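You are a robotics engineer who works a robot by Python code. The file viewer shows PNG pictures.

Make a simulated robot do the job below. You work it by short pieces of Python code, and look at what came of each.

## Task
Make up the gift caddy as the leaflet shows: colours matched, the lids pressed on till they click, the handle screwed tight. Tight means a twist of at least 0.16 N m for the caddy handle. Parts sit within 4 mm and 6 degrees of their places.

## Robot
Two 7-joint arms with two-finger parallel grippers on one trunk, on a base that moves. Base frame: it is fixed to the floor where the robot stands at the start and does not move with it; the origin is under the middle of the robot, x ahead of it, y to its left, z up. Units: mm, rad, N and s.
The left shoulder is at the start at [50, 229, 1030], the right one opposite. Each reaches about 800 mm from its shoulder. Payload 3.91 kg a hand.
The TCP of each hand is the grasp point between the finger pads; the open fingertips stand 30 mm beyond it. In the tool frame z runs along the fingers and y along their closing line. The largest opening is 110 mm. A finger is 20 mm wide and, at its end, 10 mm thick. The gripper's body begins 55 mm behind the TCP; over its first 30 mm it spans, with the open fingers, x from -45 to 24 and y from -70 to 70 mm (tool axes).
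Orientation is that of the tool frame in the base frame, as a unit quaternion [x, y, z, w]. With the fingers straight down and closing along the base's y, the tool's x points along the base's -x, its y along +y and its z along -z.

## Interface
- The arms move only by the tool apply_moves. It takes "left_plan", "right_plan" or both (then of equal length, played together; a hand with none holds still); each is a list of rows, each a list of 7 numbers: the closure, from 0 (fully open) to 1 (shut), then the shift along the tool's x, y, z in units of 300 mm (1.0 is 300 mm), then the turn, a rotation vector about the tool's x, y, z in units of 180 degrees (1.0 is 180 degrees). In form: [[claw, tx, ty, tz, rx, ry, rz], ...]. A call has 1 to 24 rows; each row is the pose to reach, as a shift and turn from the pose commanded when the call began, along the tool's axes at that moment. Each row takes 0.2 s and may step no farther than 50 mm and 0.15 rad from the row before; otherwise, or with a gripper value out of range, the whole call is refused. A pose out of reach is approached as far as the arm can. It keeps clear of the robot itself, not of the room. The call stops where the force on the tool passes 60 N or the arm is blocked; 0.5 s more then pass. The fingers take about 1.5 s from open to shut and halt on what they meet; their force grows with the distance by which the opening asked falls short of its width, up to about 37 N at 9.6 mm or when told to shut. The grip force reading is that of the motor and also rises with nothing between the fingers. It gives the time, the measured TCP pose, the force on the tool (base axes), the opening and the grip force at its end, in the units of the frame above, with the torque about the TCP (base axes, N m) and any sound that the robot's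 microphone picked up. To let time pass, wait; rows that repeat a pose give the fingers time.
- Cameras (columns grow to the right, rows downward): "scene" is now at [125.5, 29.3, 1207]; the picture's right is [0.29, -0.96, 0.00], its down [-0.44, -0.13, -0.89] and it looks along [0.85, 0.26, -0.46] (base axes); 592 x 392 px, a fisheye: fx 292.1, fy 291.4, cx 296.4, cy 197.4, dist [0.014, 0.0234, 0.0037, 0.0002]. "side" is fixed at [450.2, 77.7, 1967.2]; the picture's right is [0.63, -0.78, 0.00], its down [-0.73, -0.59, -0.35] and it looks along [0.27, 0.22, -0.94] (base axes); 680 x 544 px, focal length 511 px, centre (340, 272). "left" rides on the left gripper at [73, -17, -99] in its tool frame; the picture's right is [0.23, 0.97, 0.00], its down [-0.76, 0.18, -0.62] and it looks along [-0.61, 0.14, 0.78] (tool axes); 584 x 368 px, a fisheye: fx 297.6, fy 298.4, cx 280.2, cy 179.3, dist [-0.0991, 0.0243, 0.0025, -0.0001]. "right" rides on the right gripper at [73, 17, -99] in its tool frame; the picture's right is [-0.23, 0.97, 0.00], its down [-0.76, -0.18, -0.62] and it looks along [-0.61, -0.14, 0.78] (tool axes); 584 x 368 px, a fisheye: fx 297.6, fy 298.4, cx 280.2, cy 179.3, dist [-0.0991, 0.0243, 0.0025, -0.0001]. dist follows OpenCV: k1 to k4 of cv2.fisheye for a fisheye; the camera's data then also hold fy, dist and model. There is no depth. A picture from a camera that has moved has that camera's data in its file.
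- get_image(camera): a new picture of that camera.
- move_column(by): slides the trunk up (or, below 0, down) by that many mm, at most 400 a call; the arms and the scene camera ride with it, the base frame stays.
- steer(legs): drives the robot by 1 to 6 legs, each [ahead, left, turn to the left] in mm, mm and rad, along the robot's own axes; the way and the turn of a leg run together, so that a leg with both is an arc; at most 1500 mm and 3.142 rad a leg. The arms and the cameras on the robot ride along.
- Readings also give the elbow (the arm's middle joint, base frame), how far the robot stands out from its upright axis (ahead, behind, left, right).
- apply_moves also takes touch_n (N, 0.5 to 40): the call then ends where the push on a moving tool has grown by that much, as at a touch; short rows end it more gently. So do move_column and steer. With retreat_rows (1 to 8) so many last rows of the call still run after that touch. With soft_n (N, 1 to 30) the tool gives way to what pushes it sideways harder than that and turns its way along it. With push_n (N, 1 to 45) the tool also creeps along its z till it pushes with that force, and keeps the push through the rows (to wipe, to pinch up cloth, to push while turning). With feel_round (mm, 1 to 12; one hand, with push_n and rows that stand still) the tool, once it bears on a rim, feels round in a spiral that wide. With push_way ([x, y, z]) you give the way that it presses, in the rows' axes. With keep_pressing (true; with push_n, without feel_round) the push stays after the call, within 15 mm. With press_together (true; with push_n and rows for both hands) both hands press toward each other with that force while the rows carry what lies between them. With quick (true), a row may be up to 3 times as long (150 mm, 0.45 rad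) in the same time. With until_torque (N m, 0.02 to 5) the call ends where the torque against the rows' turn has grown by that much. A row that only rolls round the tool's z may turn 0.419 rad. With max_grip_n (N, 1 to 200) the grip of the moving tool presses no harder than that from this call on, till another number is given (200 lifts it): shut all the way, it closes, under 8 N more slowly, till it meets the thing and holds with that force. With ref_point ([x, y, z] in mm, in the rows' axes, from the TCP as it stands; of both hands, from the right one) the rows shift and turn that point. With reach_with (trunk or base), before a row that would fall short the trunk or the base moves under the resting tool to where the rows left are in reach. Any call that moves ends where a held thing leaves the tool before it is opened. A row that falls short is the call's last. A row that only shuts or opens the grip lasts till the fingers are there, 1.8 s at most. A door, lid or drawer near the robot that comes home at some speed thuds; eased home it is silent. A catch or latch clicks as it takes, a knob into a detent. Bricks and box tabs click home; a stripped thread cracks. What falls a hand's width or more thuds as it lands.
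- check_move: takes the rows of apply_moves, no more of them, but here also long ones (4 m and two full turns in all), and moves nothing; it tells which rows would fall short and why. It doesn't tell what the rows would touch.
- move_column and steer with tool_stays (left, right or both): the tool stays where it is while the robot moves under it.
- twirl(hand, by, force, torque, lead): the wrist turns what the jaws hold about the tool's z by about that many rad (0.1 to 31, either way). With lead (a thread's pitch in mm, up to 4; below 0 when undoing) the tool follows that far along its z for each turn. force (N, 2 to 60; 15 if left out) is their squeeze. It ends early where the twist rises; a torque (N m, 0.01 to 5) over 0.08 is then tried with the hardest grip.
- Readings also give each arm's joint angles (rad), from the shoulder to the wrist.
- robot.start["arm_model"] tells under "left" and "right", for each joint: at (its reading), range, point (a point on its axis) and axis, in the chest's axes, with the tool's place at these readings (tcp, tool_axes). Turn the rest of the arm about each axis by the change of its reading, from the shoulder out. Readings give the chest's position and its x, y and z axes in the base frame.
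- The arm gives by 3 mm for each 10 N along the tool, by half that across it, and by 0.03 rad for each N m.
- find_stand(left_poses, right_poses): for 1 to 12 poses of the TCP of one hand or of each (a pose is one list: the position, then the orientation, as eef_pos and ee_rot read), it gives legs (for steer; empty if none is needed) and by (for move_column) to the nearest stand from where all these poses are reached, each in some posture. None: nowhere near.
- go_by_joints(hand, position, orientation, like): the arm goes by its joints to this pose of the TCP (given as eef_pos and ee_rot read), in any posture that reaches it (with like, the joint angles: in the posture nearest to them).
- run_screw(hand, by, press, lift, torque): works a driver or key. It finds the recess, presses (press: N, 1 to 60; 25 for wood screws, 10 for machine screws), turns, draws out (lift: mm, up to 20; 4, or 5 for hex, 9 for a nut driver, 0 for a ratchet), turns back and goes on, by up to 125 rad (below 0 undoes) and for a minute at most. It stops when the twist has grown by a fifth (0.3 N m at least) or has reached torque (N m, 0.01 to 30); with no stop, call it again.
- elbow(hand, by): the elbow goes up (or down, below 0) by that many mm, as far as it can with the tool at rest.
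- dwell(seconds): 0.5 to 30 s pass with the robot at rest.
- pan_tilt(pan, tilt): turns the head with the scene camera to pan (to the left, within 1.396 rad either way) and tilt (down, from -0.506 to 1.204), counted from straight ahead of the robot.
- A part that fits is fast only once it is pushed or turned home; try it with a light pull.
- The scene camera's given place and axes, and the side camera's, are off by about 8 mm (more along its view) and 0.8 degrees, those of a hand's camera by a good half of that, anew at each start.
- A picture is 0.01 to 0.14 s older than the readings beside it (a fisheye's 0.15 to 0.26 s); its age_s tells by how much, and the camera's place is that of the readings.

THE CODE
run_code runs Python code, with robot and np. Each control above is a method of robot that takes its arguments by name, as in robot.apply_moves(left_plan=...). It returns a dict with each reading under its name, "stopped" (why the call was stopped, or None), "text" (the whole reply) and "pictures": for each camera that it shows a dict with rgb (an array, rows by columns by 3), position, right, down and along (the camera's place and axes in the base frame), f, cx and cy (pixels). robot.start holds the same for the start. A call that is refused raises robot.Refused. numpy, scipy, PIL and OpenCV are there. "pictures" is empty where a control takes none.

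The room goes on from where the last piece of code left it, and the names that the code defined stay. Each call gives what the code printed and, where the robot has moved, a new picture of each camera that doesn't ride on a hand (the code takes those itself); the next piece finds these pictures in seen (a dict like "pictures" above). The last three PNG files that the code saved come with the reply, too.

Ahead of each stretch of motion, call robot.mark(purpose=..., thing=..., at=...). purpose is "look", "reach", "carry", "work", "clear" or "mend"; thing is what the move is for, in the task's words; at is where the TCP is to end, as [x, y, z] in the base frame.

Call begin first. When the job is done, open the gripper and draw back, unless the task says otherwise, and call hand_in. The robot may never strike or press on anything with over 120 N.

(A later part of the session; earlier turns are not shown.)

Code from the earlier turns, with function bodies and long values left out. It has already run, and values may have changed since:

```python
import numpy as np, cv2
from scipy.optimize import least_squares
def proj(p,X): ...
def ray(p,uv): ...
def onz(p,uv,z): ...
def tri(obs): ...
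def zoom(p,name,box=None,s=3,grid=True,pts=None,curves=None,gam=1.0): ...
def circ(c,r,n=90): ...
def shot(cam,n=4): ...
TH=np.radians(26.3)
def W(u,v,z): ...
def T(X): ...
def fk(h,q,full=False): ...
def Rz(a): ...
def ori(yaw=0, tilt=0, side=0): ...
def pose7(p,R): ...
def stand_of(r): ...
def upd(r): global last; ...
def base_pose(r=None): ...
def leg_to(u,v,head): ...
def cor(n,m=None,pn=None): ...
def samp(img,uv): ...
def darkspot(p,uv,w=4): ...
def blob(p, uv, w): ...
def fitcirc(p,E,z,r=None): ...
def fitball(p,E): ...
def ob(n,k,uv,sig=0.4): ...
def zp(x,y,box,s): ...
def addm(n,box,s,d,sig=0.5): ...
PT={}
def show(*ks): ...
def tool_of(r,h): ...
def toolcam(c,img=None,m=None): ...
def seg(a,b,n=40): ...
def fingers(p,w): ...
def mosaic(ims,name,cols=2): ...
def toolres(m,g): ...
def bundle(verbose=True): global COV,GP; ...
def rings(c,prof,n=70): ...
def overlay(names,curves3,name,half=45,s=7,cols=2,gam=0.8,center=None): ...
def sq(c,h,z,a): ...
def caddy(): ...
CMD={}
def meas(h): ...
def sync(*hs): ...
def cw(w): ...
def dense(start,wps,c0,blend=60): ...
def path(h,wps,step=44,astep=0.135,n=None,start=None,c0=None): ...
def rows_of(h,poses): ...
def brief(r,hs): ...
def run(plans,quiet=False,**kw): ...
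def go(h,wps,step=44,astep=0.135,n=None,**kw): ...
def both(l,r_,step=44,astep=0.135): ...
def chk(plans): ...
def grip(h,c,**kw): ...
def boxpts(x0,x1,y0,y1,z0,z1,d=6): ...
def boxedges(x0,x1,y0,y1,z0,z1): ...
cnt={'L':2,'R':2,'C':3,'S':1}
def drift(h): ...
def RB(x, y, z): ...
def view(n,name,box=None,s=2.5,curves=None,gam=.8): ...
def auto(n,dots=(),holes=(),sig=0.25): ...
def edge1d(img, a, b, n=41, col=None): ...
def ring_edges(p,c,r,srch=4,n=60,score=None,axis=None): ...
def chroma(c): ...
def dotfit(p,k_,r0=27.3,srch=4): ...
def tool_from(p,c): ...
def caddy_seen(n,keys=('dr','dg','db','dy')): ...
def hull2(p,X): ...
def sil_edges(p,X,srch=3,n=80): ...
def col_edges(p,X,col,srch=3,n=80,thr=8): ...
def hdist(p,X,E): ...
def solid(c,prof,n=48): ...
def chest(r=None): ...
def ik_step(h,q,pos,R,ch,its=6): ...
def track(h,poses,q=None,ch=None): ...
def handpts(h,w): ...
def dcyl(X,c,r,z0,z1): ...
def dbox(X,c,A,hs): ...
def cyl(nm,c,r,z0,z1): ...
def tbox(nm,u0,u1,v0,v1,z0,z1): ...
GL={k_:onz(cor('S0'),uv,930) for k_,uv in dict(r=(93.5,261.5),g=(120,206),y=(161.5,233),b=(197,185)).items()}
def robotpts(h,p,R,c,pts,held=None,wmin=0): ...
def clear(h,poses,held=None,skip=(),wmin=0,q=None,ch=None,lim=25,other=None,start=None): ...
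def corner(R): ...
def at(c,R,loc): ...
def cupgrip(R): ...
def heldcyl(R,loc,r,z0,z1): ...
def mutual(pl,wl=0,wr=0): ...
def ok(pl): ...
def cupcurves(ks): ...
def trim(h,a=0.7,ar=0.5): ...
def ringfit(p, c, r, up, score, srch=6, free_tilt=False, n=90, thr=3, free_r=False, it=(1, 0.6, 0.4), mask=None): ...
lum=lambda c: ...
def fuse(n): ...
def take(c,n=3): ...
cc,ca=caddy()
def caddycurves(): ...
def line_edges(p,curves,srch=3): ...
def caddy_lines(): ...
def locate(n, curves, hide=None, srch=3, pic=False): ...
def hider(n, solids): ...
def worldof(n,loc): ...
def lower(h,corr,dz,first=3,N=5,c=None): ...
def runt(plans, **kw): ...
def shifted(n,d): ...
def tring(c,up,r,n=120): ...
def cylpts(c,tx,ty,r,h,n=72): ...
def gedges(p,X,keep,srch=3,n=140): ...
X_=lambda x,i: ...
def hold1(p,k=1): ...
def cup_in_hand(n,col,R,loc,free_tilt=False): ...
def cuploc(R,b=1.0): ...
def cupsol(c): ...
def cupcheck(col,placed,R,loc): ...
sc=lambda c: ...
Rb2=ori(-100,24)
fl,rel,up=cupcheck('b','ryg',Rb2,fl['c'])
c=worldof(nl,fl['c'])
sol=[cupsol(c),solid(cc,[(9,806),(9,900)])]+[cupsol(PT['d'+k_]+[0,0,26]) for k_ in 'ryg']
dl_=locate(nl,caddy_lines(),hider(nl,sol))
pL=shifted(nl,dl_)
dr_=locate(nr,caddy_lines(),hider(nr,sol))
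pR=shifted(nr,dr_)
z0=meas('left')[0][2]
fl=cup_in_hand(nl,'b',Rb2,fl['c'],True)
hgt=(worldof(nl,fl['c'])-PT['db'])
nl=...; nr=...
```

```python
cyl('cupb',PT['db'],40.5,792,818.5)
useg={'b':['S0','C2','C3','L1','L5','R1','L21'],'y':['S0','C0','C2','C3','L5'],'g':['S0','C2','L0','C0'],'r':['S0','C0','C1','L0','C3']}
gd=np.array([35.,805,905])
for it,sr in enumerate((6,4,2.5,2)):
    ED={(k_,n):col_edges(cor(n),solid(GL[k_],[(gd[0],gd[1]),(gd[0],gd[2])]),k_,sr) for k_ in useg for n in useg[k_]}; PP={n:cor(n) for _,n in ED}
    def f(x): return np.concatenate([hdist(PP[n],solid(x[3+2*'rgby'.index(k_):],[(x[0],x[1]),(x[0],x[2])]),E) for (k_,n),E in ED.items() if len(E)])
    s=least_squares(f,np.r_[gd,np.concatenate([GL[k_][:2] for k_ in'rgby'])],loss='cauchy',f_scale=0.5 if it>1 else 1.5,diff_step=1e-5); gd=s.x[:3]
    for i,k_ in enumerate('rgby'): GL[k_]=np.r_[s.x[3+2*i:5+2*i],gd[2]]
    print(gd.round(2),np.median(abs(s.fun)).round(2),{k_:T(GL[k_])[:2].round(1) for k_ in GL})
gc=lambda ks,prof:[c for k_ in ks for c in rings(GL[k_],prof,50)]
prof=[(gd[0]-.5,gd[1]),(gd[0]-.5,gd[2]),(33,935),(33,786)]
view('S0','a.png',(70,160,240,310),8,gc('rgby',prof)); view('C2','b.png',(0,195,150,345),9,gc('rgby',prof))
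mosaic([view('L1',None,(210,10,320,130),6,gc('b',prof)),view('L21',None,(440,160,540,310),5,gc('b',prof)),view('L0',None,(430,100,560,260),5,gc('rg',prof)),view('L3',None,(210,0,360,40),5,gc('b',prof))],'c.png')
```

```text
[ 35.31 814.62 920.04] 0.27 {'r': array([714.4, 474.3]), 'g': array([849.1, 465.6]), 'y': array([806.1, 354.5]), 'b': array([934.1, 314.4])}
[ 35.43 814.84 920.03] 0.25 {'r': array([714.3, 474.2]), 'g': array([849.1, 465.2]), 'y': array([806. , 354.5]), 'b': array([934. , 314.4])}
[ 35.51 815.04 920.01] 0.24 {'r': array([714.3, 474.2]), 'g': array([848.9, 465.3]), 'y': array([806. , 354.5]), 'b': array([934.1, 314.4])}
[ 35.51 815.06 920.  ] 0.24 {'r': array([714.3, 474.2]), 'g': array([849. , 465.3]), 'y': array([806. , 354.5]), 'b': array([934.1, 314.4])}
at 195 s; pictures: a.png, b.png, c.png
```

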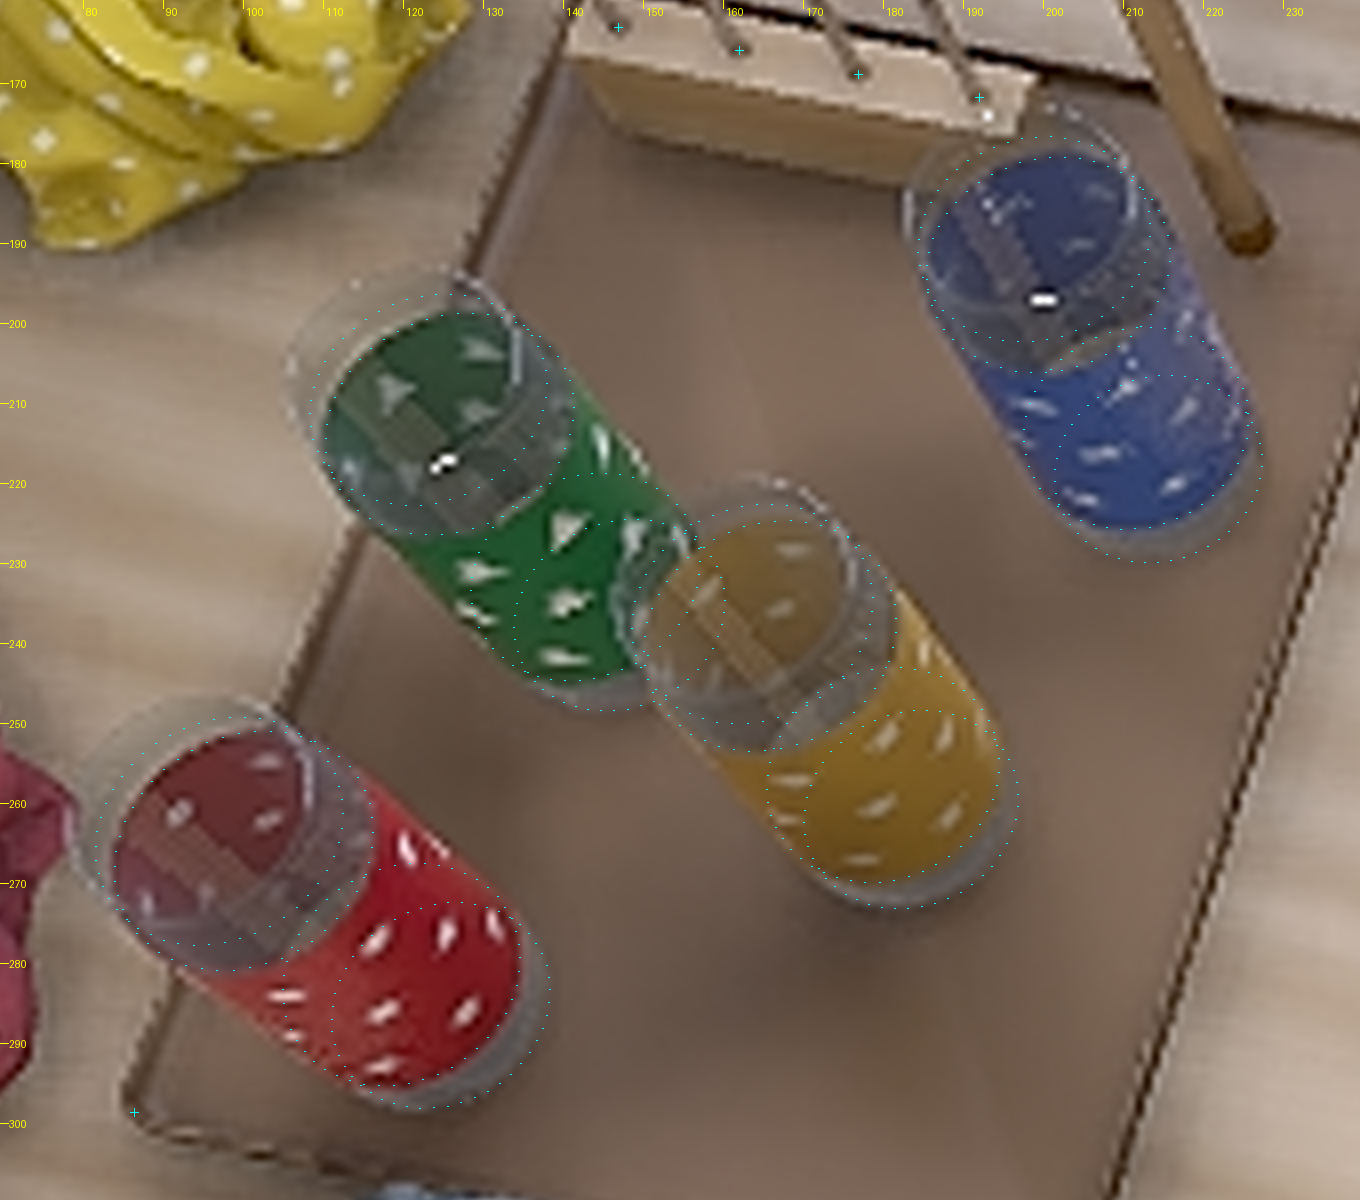

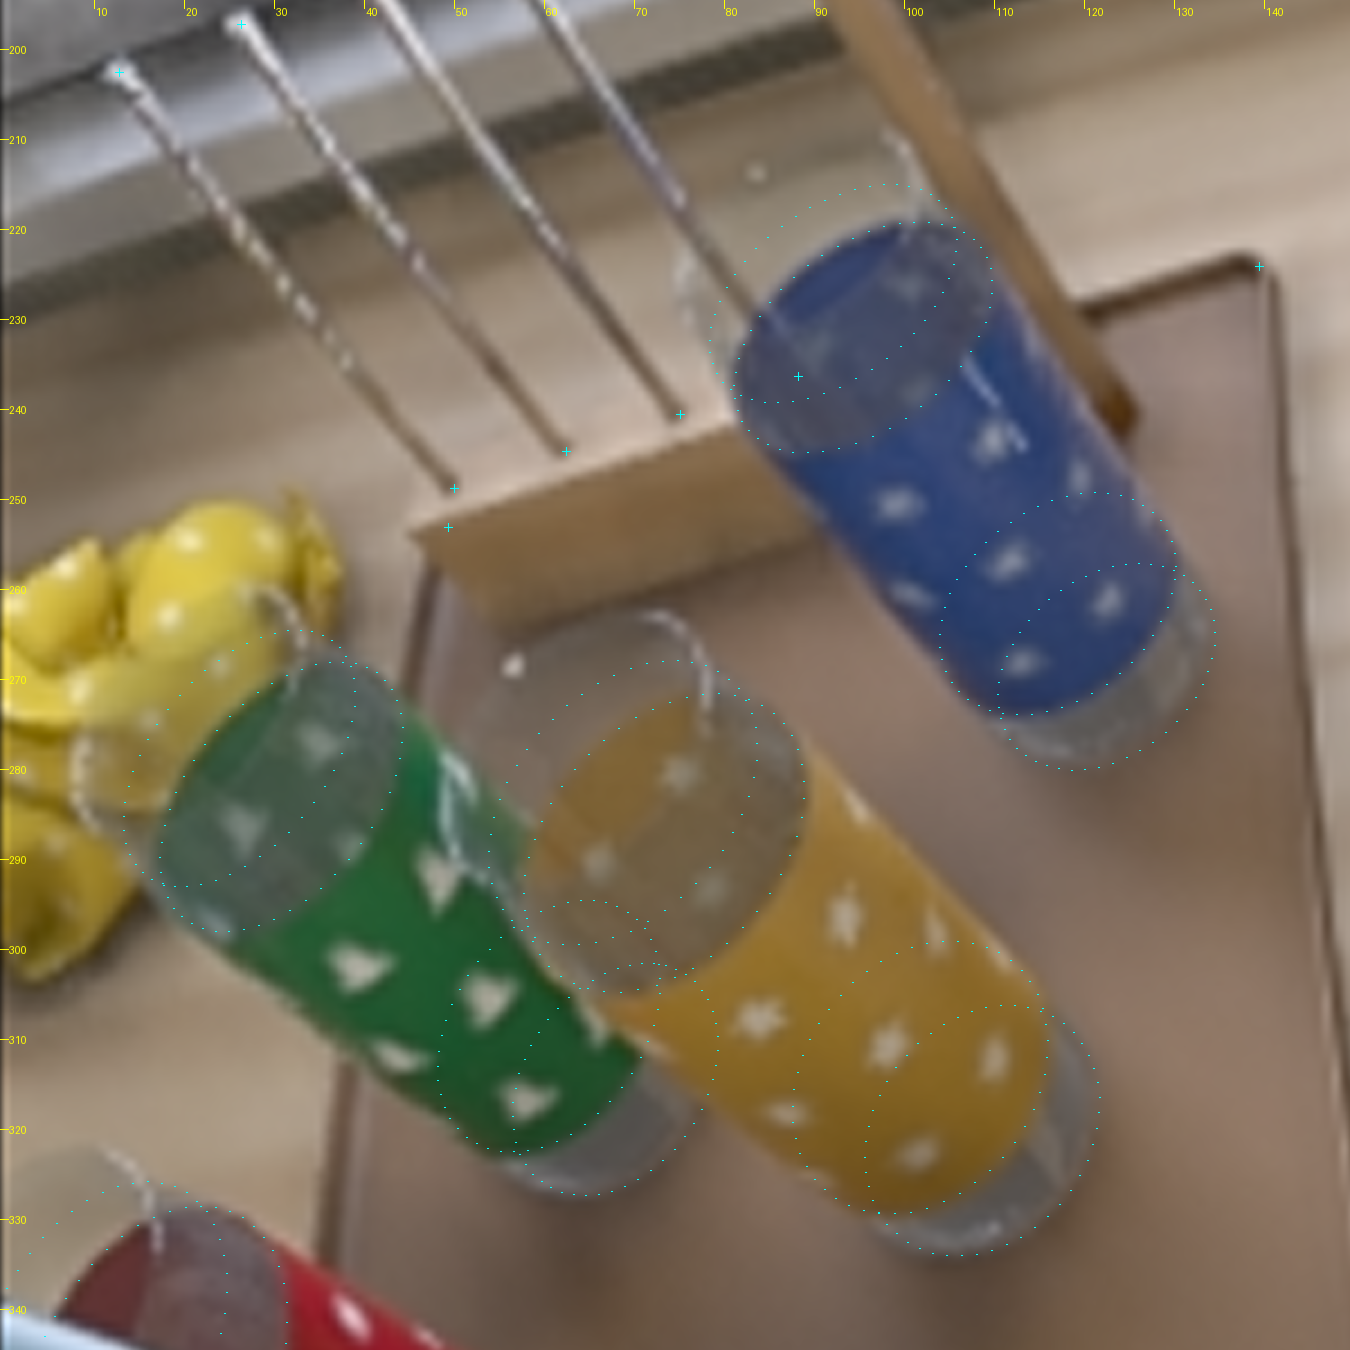

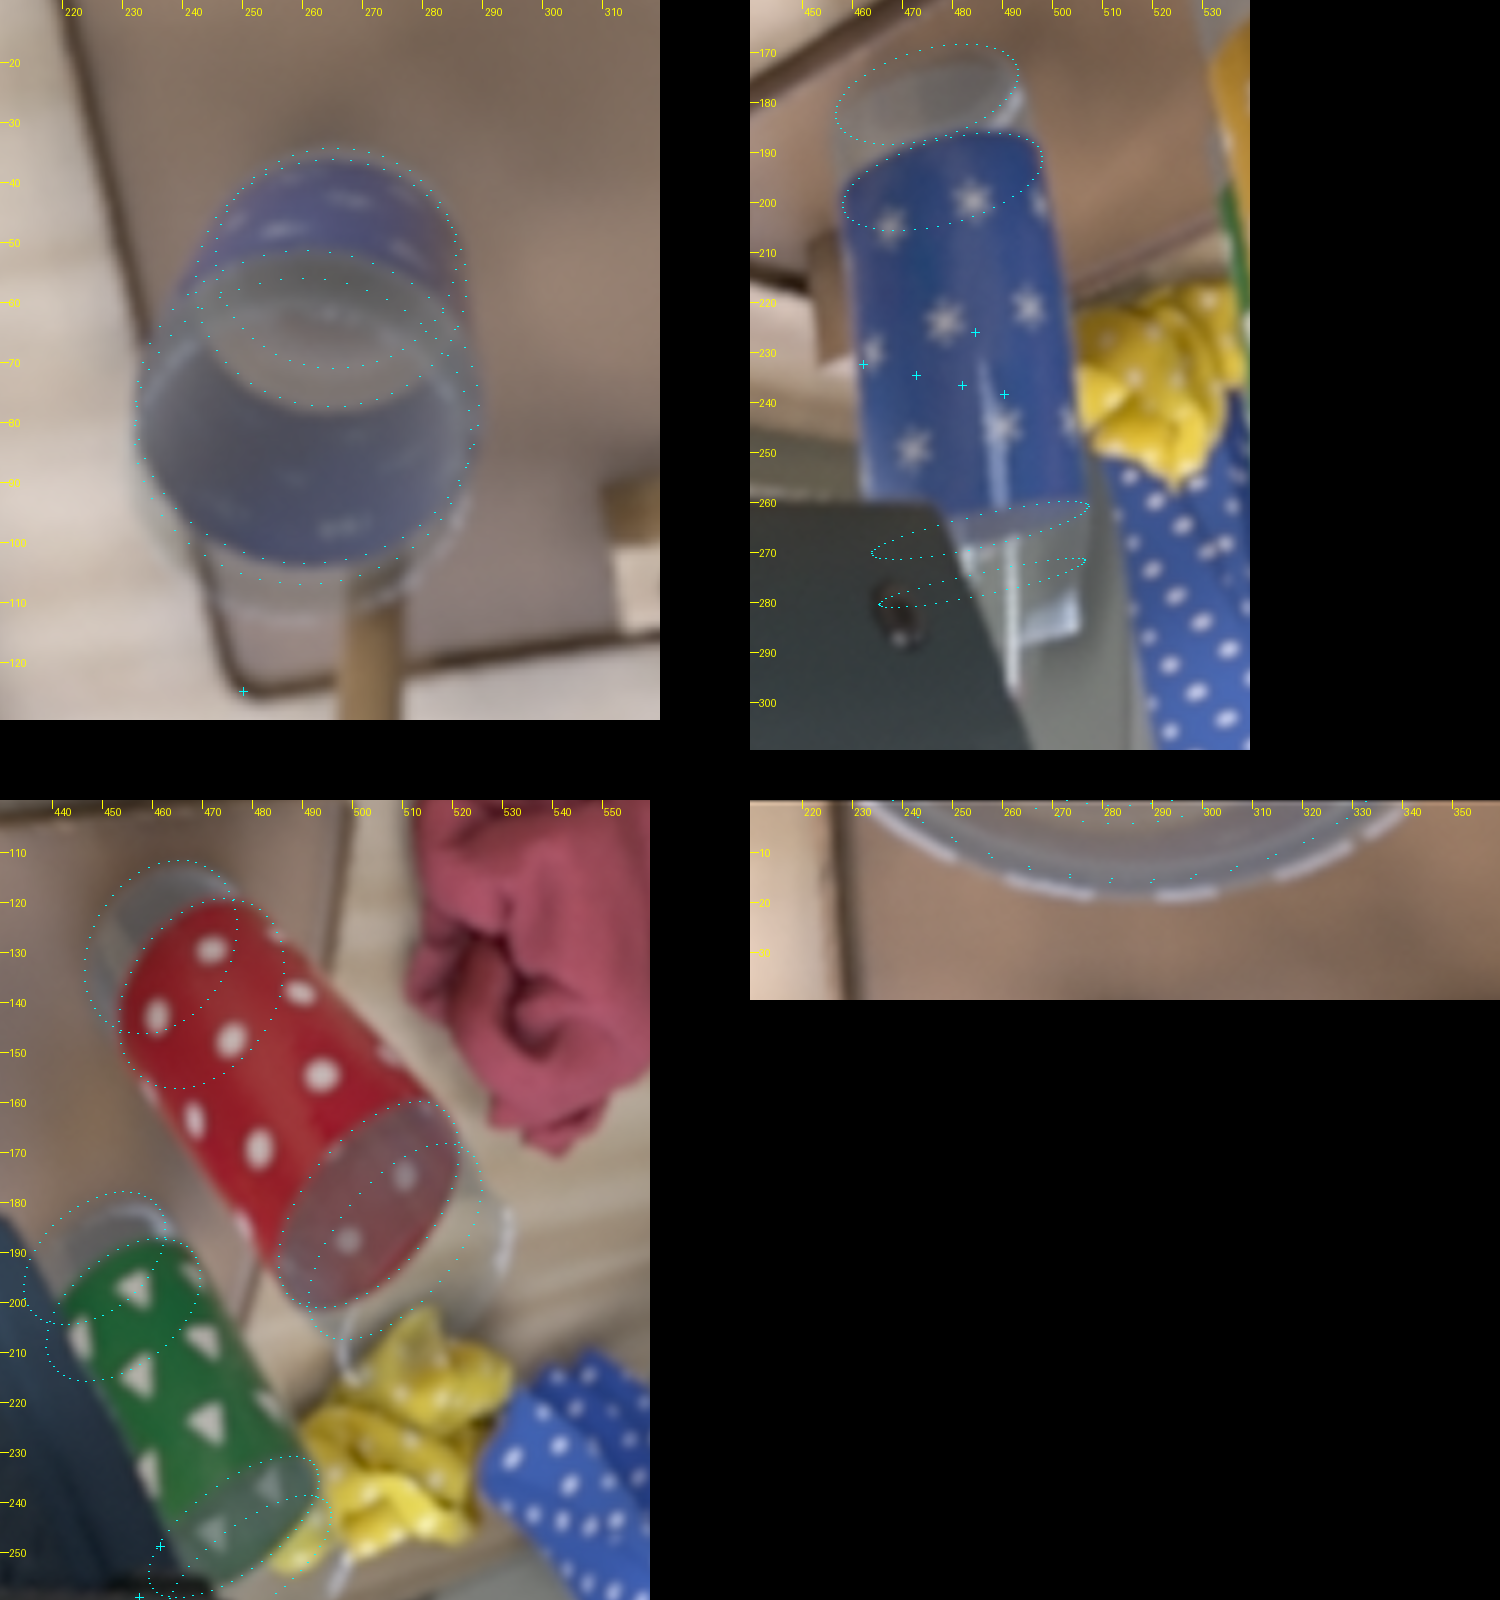

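```python
rimpts={('C2','b'):[zp(*q,(0,195),9) for q in((757,173),(900,145),(683,268),(686,300))],
('C2','y'):[zp(*q,(0,195),9) for q in((513,666),(657,617),(697,650),(707,700),(452,780),(450,830))],
('C2','g'):[zp(*q,(0,195),9) for q in((265,595),(292,617),(78,770),(82,805),(302,655))],
('S0','r'):[zp(*q,(70,160),8) for q in((245,702),(297,735),(309,790),(70,825))],
('S0','g'):[zp(*q,(70,160),8) for q in((357,285),(465,277),(512,325),(517,365),(445,461),(349,466),(291,372))],
('S0','y'):[zp(*q,(70,160),8) for q in((770,482),(835,520),(853,575),(622,610))],
('S0','b'):[zp(*q,(70,160),8) for q in((1043,300),(1133,200),(1075,114),(908,212))],
('L1','b'):[zp(*q,(210,10),6) for q in((335,314),(440,380),(462,515),(400,590),(190,370),(270,620))],
('L3','b'):[zp(x-750,y-800,(210,0),5) for x,y in((900,824),(1050,891),(1180,895),(1310,864),(1380,820))]}
PP={n:cor(n) for n,_ in rimpts}
s=least_squares(lambda x:np.concatenate([hdist(PP[n],circ([*GL[k_][:2],x[1]],x[0]),np.array(E)) for (n,k_),E in rimpts.items()]),[32,955],loss='cauchy',f_scale=.5,diff_step=1e-5); print(s.x,np.round(s.fun,1))
prof=[(35,815),(35,920),(s.x[0]+.7,s.x[1]),(31,785.5)]
mosaic([view('L1',None,(210,10,320,130),6,gc('b',prof)),view('L21',None,(440,160,540,310),5,gc('b',prof)),view('L0',None,(430,100,560,260),5,gc('rg',prof)),view('L5',None,(460,20,584,180),5,gc('by',prof))],'a.png')
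zoom(cor('R15'),'b.png',(385,20,490,130),10,gam=.8)
```

```text
[ 32.2495799  952.33423283] [-0.3  0.2 -0.5 -1.2  0.   0.1  0.1 -0.  -0.9 -0.9 -0.8 -0.7 -0.4 -0.3
 -0.2 -0.2  0.2 -0.3 -0.4 -0.3 -0.1 -0.3 -0.3 -0.1 -0.5 -0.6 -0.   0.3
  0.4 -1.3 -0.6  0.   0.3 -0.7 -0.8 -0.3  0.6  0.4 -4.1  0.7  0.   1.6
  1.1  1.2  0.1]
at 195 s; pictures: a.png, b.png
```

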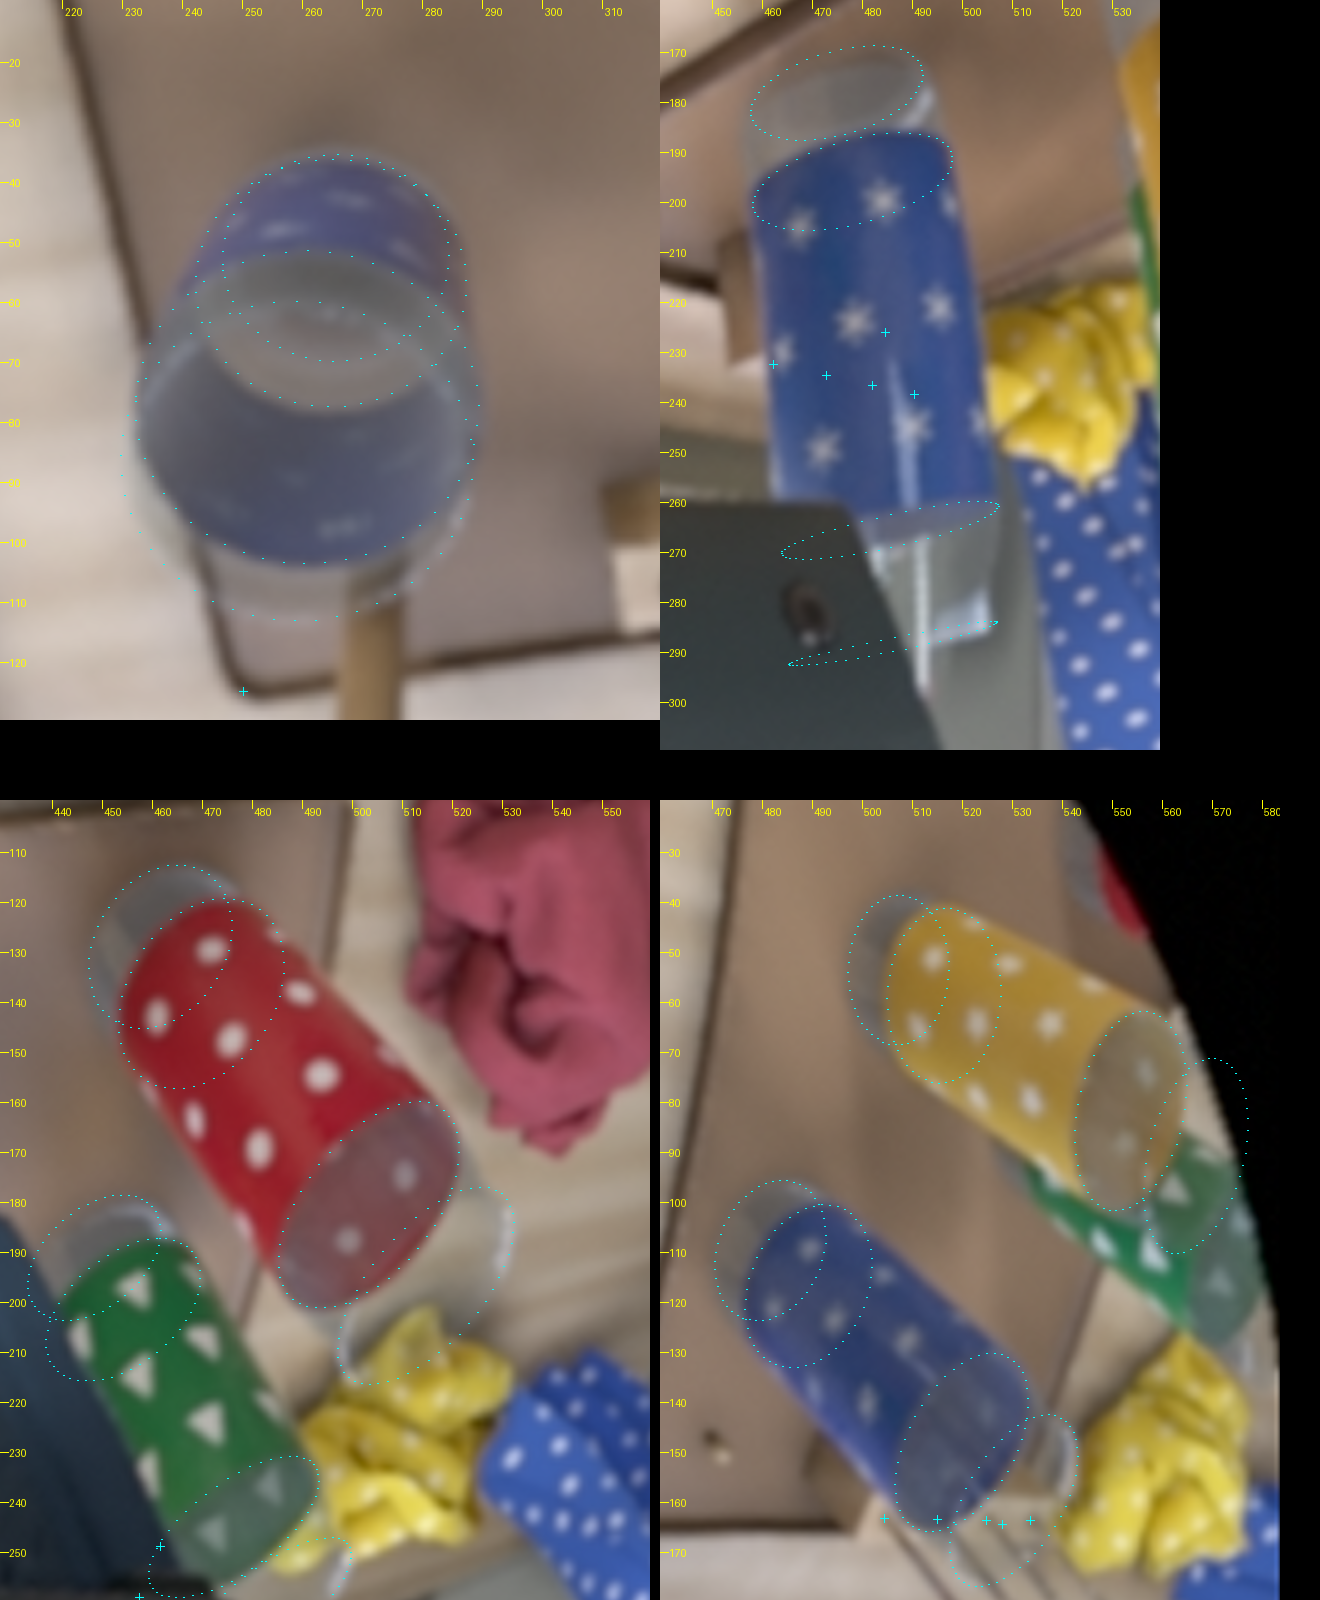

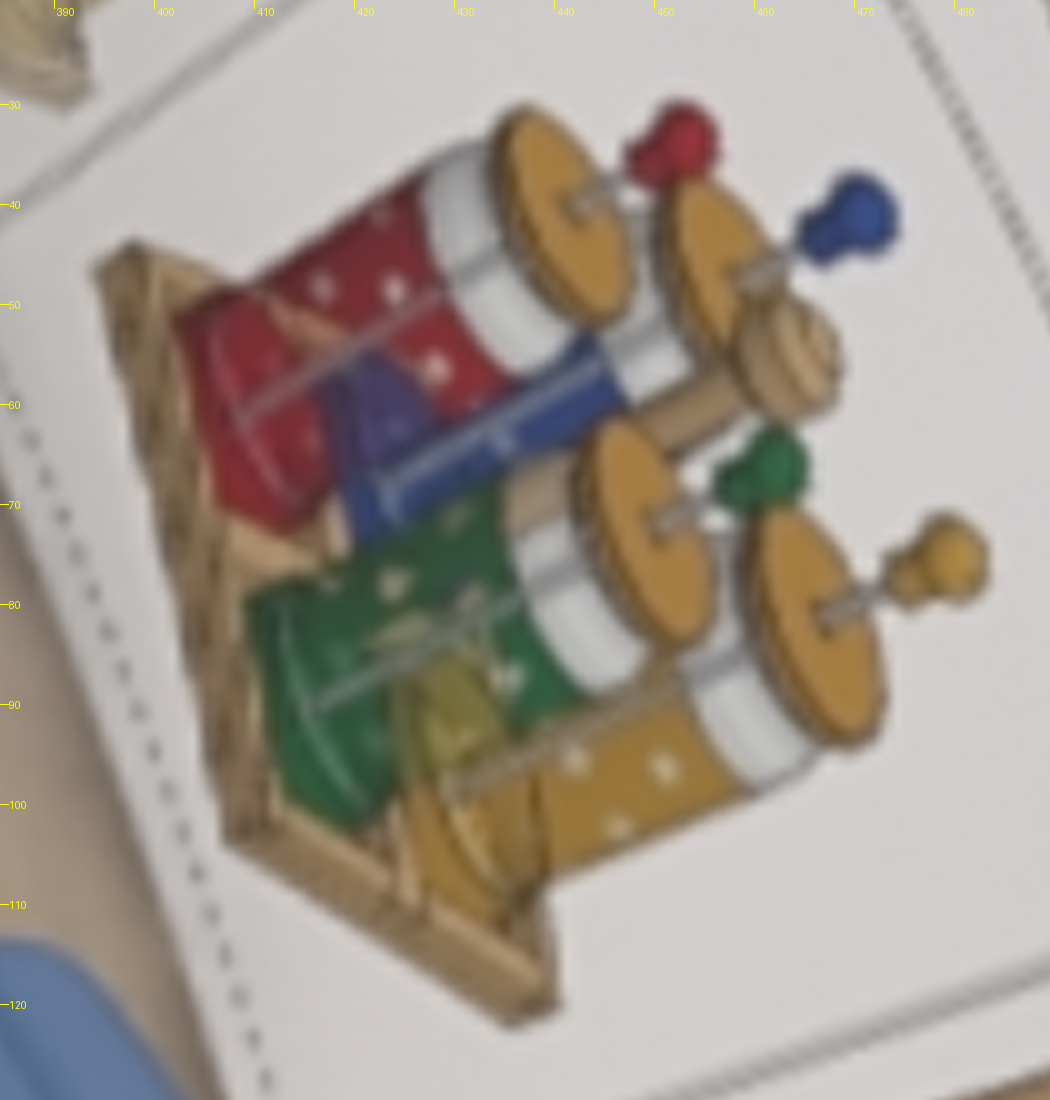

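```python
p=cor('R2'); print(T(p['position']))
def onplane(p,uv,ax,val):
    d=T(ray(p,uv)[0]); o=T(p['position']); return (o+d*(val-o[ax])/d[ax]).round()
print('hip outer face centre, if at u=384',onplane(p,(33,172),0,384))
for vv in(-360,-390):
  print(vv,'hip',onplane(p,(33,172),1,vv),'knee',onplane(p,(105,175),1,vv),'thigh top',onplane(p,(60,160),1,vv),onplane(p,(100,165),1,vv),'hip top',onplane(p,(16,163),1,vv))
for uv in((77,85),(54,15),(42,70),(27,45)): print(uv,onplane(p,uv,1,-202))
print('table edge',onplane(p,(110,100),2,783),onplane(p,(128,0),2,783))
zoom(cor('R15'),'a.png',(0,0,140,260),4,gam=.7)
zoom(cor('R1'),'b.png',(0,0,200,200),3,gam=.7)
for th,uu in ((0,1),):
  for by_ in (1180,1280):
    r=robot.find_stand(left_poses=[pose7(W(1027,511,1000),ori(0,0)),pose7(W(1027,511,by_-100),ori(0,0))]); print(r['legs'],r['by'])
r=robot.find_stand(left_poses=[pose7(W(843,-407,1195),ori(-45,0)),pose7(W(843,-407,1000),ori(-45,0)),pose7(W(743,-407,1195),ori(-45,0))]); print(r['legs'],r['by'])
```

```text
[ 803.04322026 -513.94850237 1074.41809535]
hip outer face centre, if at u=384 [ 384. -401.  827.]
-360 hip [ 229. -360.  735.] knee [ 309. -360.  549.] thigh top [ 348. -360.  734.] [ 371. -360.  631.] hip top [ 272. -360.  809.]
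-390 hip [ 341. -390.  801.] knee [ 406. -390.  652.] thigh top [ 437. -390.  800.] [ 456. -390.  718.] hip top [ 376. -390.  861.]
(77, 85) [ 368. -202.  718.]
(54, 15) [ 494. -202.  906.]
(42, 70) [ 359. -202.  820.]
(27, 45) [ 403. -202.  896.]
table edge [ 538. -321.  783.] [ 545. -115.  783.]
[[-75.0, 600.0, 0.0], [0.0, 0.0, -1.047]] 0.0
[[-75.0, 600.0, 0.0], [0.0, 0.0, -1.047]] 0.0
[[0.0, -300.0, 0.0]] 0.0
at 195 s; pictures: scene, side, a.png, b.png
```

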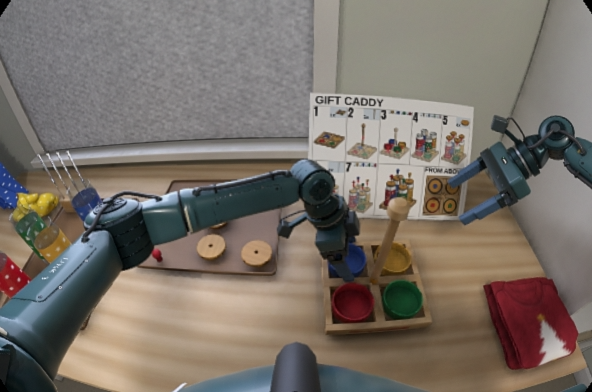

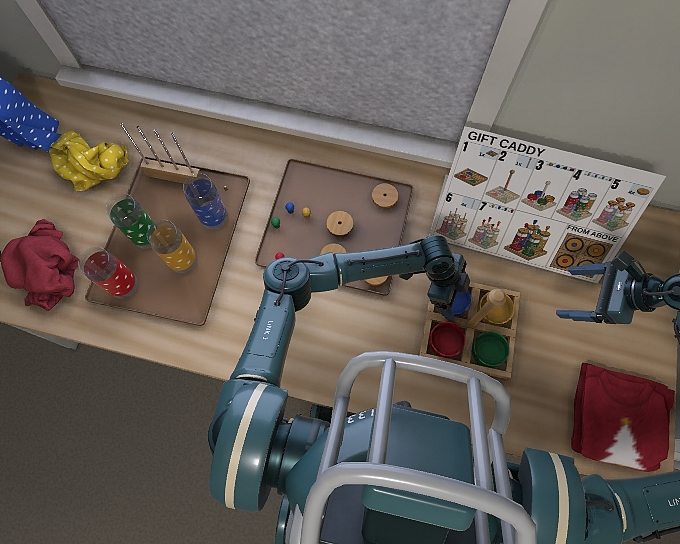

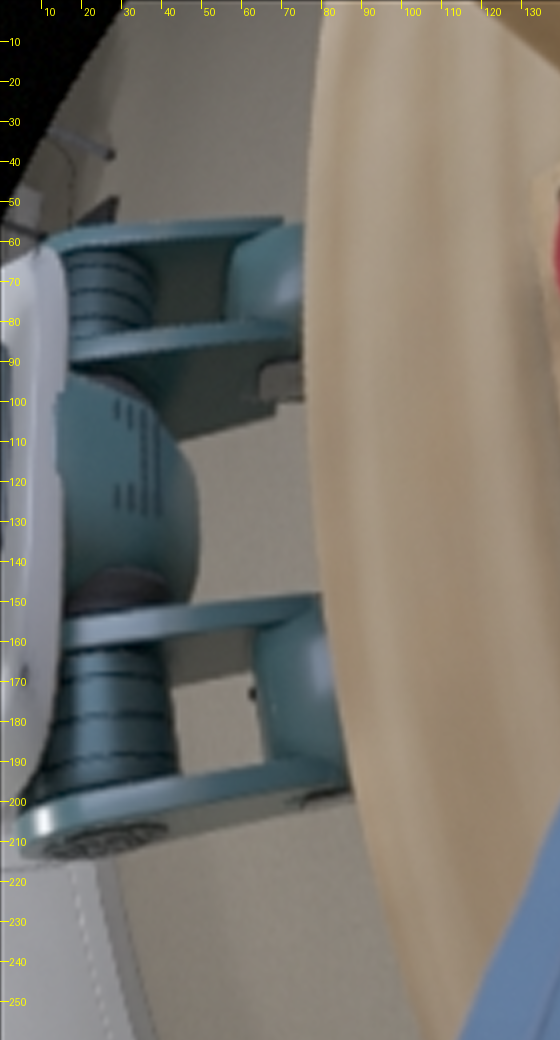

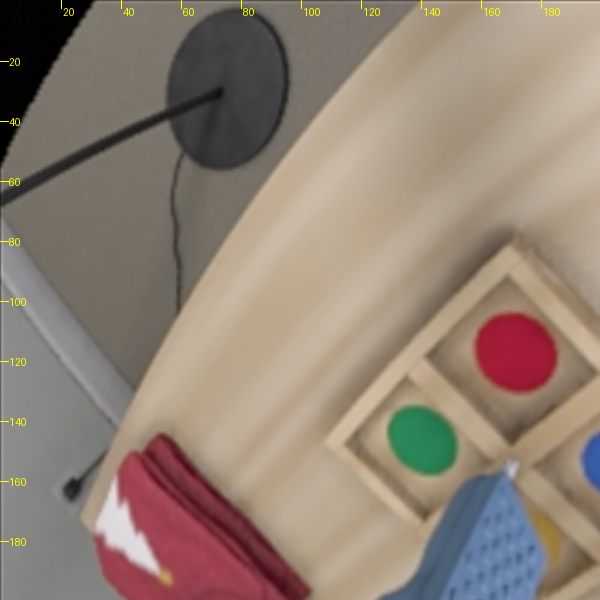

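```python
a,b=cor('R2'),cor('R15')
for nm,ua,ub in(('hip R',(33,172),(27,209.7)),('hip R top glint',(17.5,163),(10.5,205)),('knee R',(105,175),(85,200)),('spot',(81,143),(63,173)),('left hip top',(54,13),(13,60)),('vent',(57,80),(29,124))):
    X,e=tri([(a,ua),(b,ub)]); print(nm,T(X).round(),np.round(e,1))
print('lamp base',T(onz(cor('R1'),(74,29),20)).round(),T(onz(cor('R0'),(121.5,72),20)).round(), 'radius',np.linalg.norm(onz(cor('R1'),(74,29),20)-onz(cor('R1'),(94,29),20)))
X,e=tri([(cor('R1'),(0,67)),(cor('R1'),(0,67))]) if False else (0,0)
for z in(400,800): print('lamp pole',z,proj(cor('R1'),np.r_[onz(cor('R1'),(74,29),20)[:2],z]))
```

```text
hip R [ 223. -359.  731.] [0.5 0.4]
hip R top glint [ 288. -364.  814.] [0.2 0.2]
knee R [ 536. -431.  790.] [0.1 0. ]
spot [ 306. -295.  636.] [0.3 0.3]
left hip top [279.  21. 794.] [1.  0.9]
vent [ 398. -234.  801.] [0.5 0.4]
lamp base [  96. -866.   20.] [  98. -859.   20.] radius 141.14015497761022
lamp pole 400 [[24.34409357 51.95544732]]
lamp pole 800 [[-47.23146564  95.84549832]]
at 195 s; pictures: none, as the robot has not moved
```

```python
def stand_of(r):
    if r['legs'] is None: return None
    (x,y),h=base_pose()
    for a,l,t in r['legs']:
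        x+=a*np.cos(h)-l*np.sin(h); y+=a*np.sin(h)+l*np.cos(h); h+=t
    return T([x,y,0])[:2].round(),round(np.degrees(h-TH)),r['by']
for u in (1040,1080,1110,1140):
  for v,z in ((-200,1000),(100,1000),(100,1100)):
    r=robot.find_stand(left_poses=[pose7(W(u,v+229,z),ori())],right_poses=[pose7(W(u,v-229,z),ori(-90))]); print(u,v,z,stand_of(r))
r=robot.find_stand(left_poses=[pose7(W(1027,511,1000),ori(0,0)),pose7(W(1027,391,1060),ori(0,0)),pose7(W(743,-307,1190),ori(-45,0)),pose7(W(843,-307,1000),ori(-45,0))]); print(stand_of(r))
```

```text
1040 -200 1000 None
1040 100 1000 None
1040 100 1100 None
1080 -200 1000 None
1080 100 1000 None
1080 100 1100 None
1110 -200 1000 None
1110 100 1000 None
1110 100 1100 None
1140 -200 1000 None
1140 100 1000 None
1140 100 1100 None
None
at 195 s; pictures: scene, side
```

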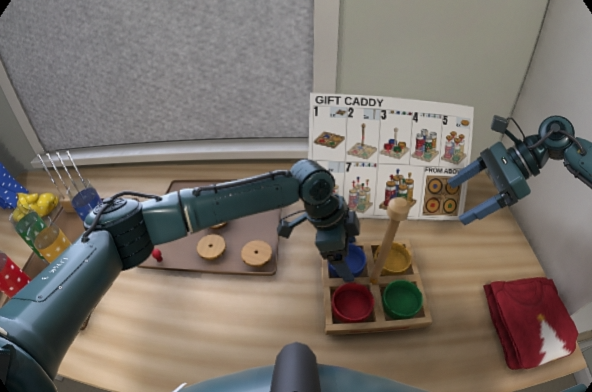

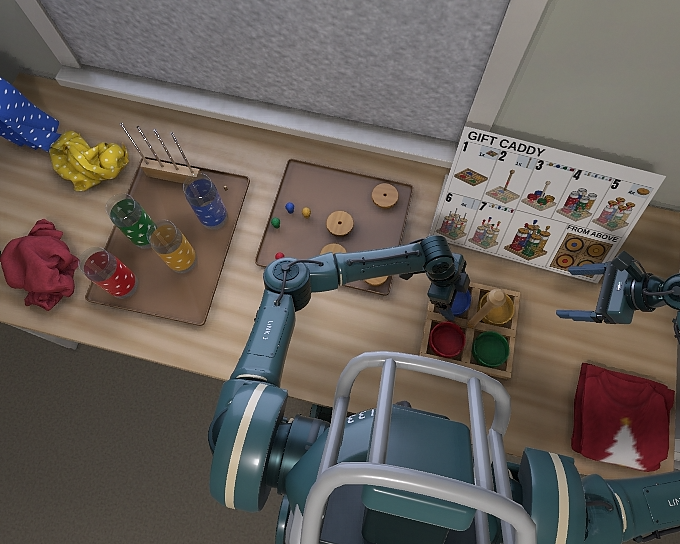

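```python
for k_ in GL: GL[k_]=np.r_[GL[k_][:2],953]; cyl('gl'+k_,GL[k_],35,786,953)
def CH(u,v,head=0,z=None): return (W(u,v,z or last['chest position'][2]),Rz(TH+np.radians(head)))
def move_frame(pose,c0,c1):
    A=c1[1]@c0[1].T; return (c1[0]+A@(pose[0]-c0[0]),A@pose[1])
def sim(h,wps,start,q,ch,**kw):
    p=path(h,wps,start=start,c0=kw.pop('c0',cw(88))); return clear(h,p,q=q,ch=ch,start=start,**kw),(p[-1][0],p[-1][1])
q0=np.array(last['left_joint angles']); st=CMD['left']
for vb in(-202,-240):
    print('--- left to green cell, stand',vb); ch=CH(384,vb); s0=move_frame(st,chest(),ch)
    sim('left',[(W(800,-150,1050),ori(-20)),(W(690,-330,1000),ori(0)),(np.r_[PT['dg'][:2],990],ori(0)),(np.r_[PT['dg'][:2],943],ori(0))],s0,q0,ch,skip=['table'])
print('--- left red from v=300, 150')
for vb in(300,150):
    ch=CH(384,vb); s0=move_frame(st,chest(),ch)
    sim('left',[(s0[0]+[0,0,200],ori(-45)),(GL['r']+[0,0,70],ori(-20)),(GL['r']+[0,0,-20],ori(-20))],s0,q0,ch,skip=['table'])
```

```text
--- left to green cell, stand -202
left 20 rows; ik err 0.0 q [ 1.51 -0.38 -1.57  1.15  1.51 -1.57  1.54] limit margin [1.36 0.02 1.   0.72 1.21 0.23 1.26] elbow [ 713. -108. 1134.]
    [(1.2, 'finger', 'cupb', 0), (2.7, 'finger', 'cupr', 0), (6.5, 'finger', 'base', 0), (7.3, 'body', 'knob', 19), (16.0, 'body', 'rod', 19), (18.3, 'finger', 'knob', 18)]
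--- left to green cell, stand -240
left 20 rows; ik err 0.0 q [ 1.51 -0.25 -1.57  1.34  1.51 -1.57  1.59] limit margin [1.36 0.15 1.   0.63 1.19 0.23 1.24] elbow [ 729. -106. 1133.]
    [(1.0, 'finger', 'rod', 0), (6.4, 'finger', 'cupr', 0), (6.5, 'finger', 'base', 0), (7.3, 'body', 'knob', 19), (8.6, 'finger', 'cupb', 0), (16.0, 'body', 'rod', 19), (18.3, 'finger', 'knob', 18), (21.6, 'finger', 'cupy', 0)]
--- left red from v=300, 150
left 18 rows; ik err 0.0 q [ 1.35  0.92 -1.44  2.3   1.44 -1.62  1.02] limit margin [1.34 0.36 1.08 0.21 1.18 0.23 1.95] elbow [ 633.  763. 1110.]
    [(-11.6, 'cam', 'gly', 1), (9.0, 'finger', 'glr', 15)]
left 21 rows; ik err 0.0 q [ 1.31  1.42 -1.41  2.26  1.48 -1.53  0.48] limit margin [1.34 0.36 1.08 0.25 1.16 0.22 2.22] elbow [ 498.  683. 1138.]
    [(8.9, 'finger', 'glr', 18), (17.6, 'finger', 'la', 0)]
at 195 s; pictures: none, as the robot has not moved
```

```python
trim('left',.5); trim('right',.5)
Ryg=ori(-130,-15)
wl=[(CMD['left'][0]+W(0,8,50),None,cw(88),30),(W(850,-60,1010),ori(-50,10),cw(88),120),(W(860,220,1060),ori(-25,0),cw(88))]
wr=[(W(840,-490,1100),ori(-110,-25),cw(88),60),(W(800,-320,1110),Ryg,cw(88))]
pl=both(wl,wr); clear('left',pl['left'],skip=['table']); clear('right',pl['right']); mutual(pl)
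if ok(pl):
    robot.mark(purpose='reach',thing='yellow glass and blue glass',at=list(GL['y']+[0,0,-20]))
    r=run(pl)
    if not r['stopped']:
        r=upd(robot.steer(legs=[leg_to(385,150,TH)])); sync(); brief(r,['left','right']); print(T([*base_pose()[0],0]),np.degrees(base_pose()[1]-TH))
        nl,nr,nc=take('L'),take('R'),take('C')
        prof=[(35,815),(35,920),(33,953)]; view(nc,'a.png',None,2.5,gc('rgby',prof)+caddycurves()); view(nl,'b.png',None,2.5,gc('rgby',prof))
```

```text
left 16 rows; ik err 0.0 q [ 1.64  1.14 -1.35  1.48  1.57 -1.85 -0.09] limit margin [1.33 0.53 1.08 0.67 1.25 0.15 2.38] elbow [ 582.  299. 1166.]
    [(2.8, 'finger', 'cupb', 0), (6.8, 'finger', 'cupr', 0), (13.5, 'finger', 'base', 0)]
right 16 rows; ik err 0.0 q [ 1.83  0.75 -1.4   1.97 -1.36  1.57  0.39] limit margin [1.14 1.15 1.17 0.54 1.51 0.44 1.88] elbow [ 665. -629. 1216.]
    []
between the arms (176, 'body', 'finger', 0)
every row is in reach
t=199.0 stop=None
 left T[ 861.3  219.1 1057.1] err[ 1.3 -0.9 -2.9] rot[ 0.1  -0.05  0.08] F[-0.   0.6 -1. ] Tq[-0.02 -0.02  0.01] w=88.3 g=0.1 q[ 1.63  1.13 -1.34  1.47  1.56 -1.85 -0.09]
 right T[ 800.  -320.1 1111.2] err[-0.  -0.1  1.2] rot[ 0.08 -0.15 -0.  ] F[-0.1  0.   0. ] Tq[0.01 0.02 0.01] w=88.8 g=0.1 q[ 1.83  0.74 -1.4   1.96 -1.35  1.57  0.39]
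  >> left joints allow a turn about the tool's z of: [2.793, -2.967]
  >> right joints allow a turn about the tool's z of: [2.618, -3.316]
t=202.6 stop=None
 left T[ 863.3  578.4 1057.1] err[0. 0. 0.] rot[0. 0. 0.] F[-0.5  0.4  0.1] Tq[-0.01 -0.03 -0.02] w=88.3 g=0.0 q[ 1.63  1.13 -1.34  1.47  1.56 -1.85 -0.09]
 right T[ 801.7   39.9 1112.2] err[0. 0. 0.] rot[0. 0. 0.] F[-0.3  0.1 -1. ] Tq[-0.02 -0.02  0.03] w=88.8 g=0.1 q[ 1.83  0.74 -1.4   1.96 -1.35  1.57  0.39]
[385.5438202  155.35833644   0.        ] -0.11416493791705061
at 203 s; pictures: scene, side, a.png, b.png
```

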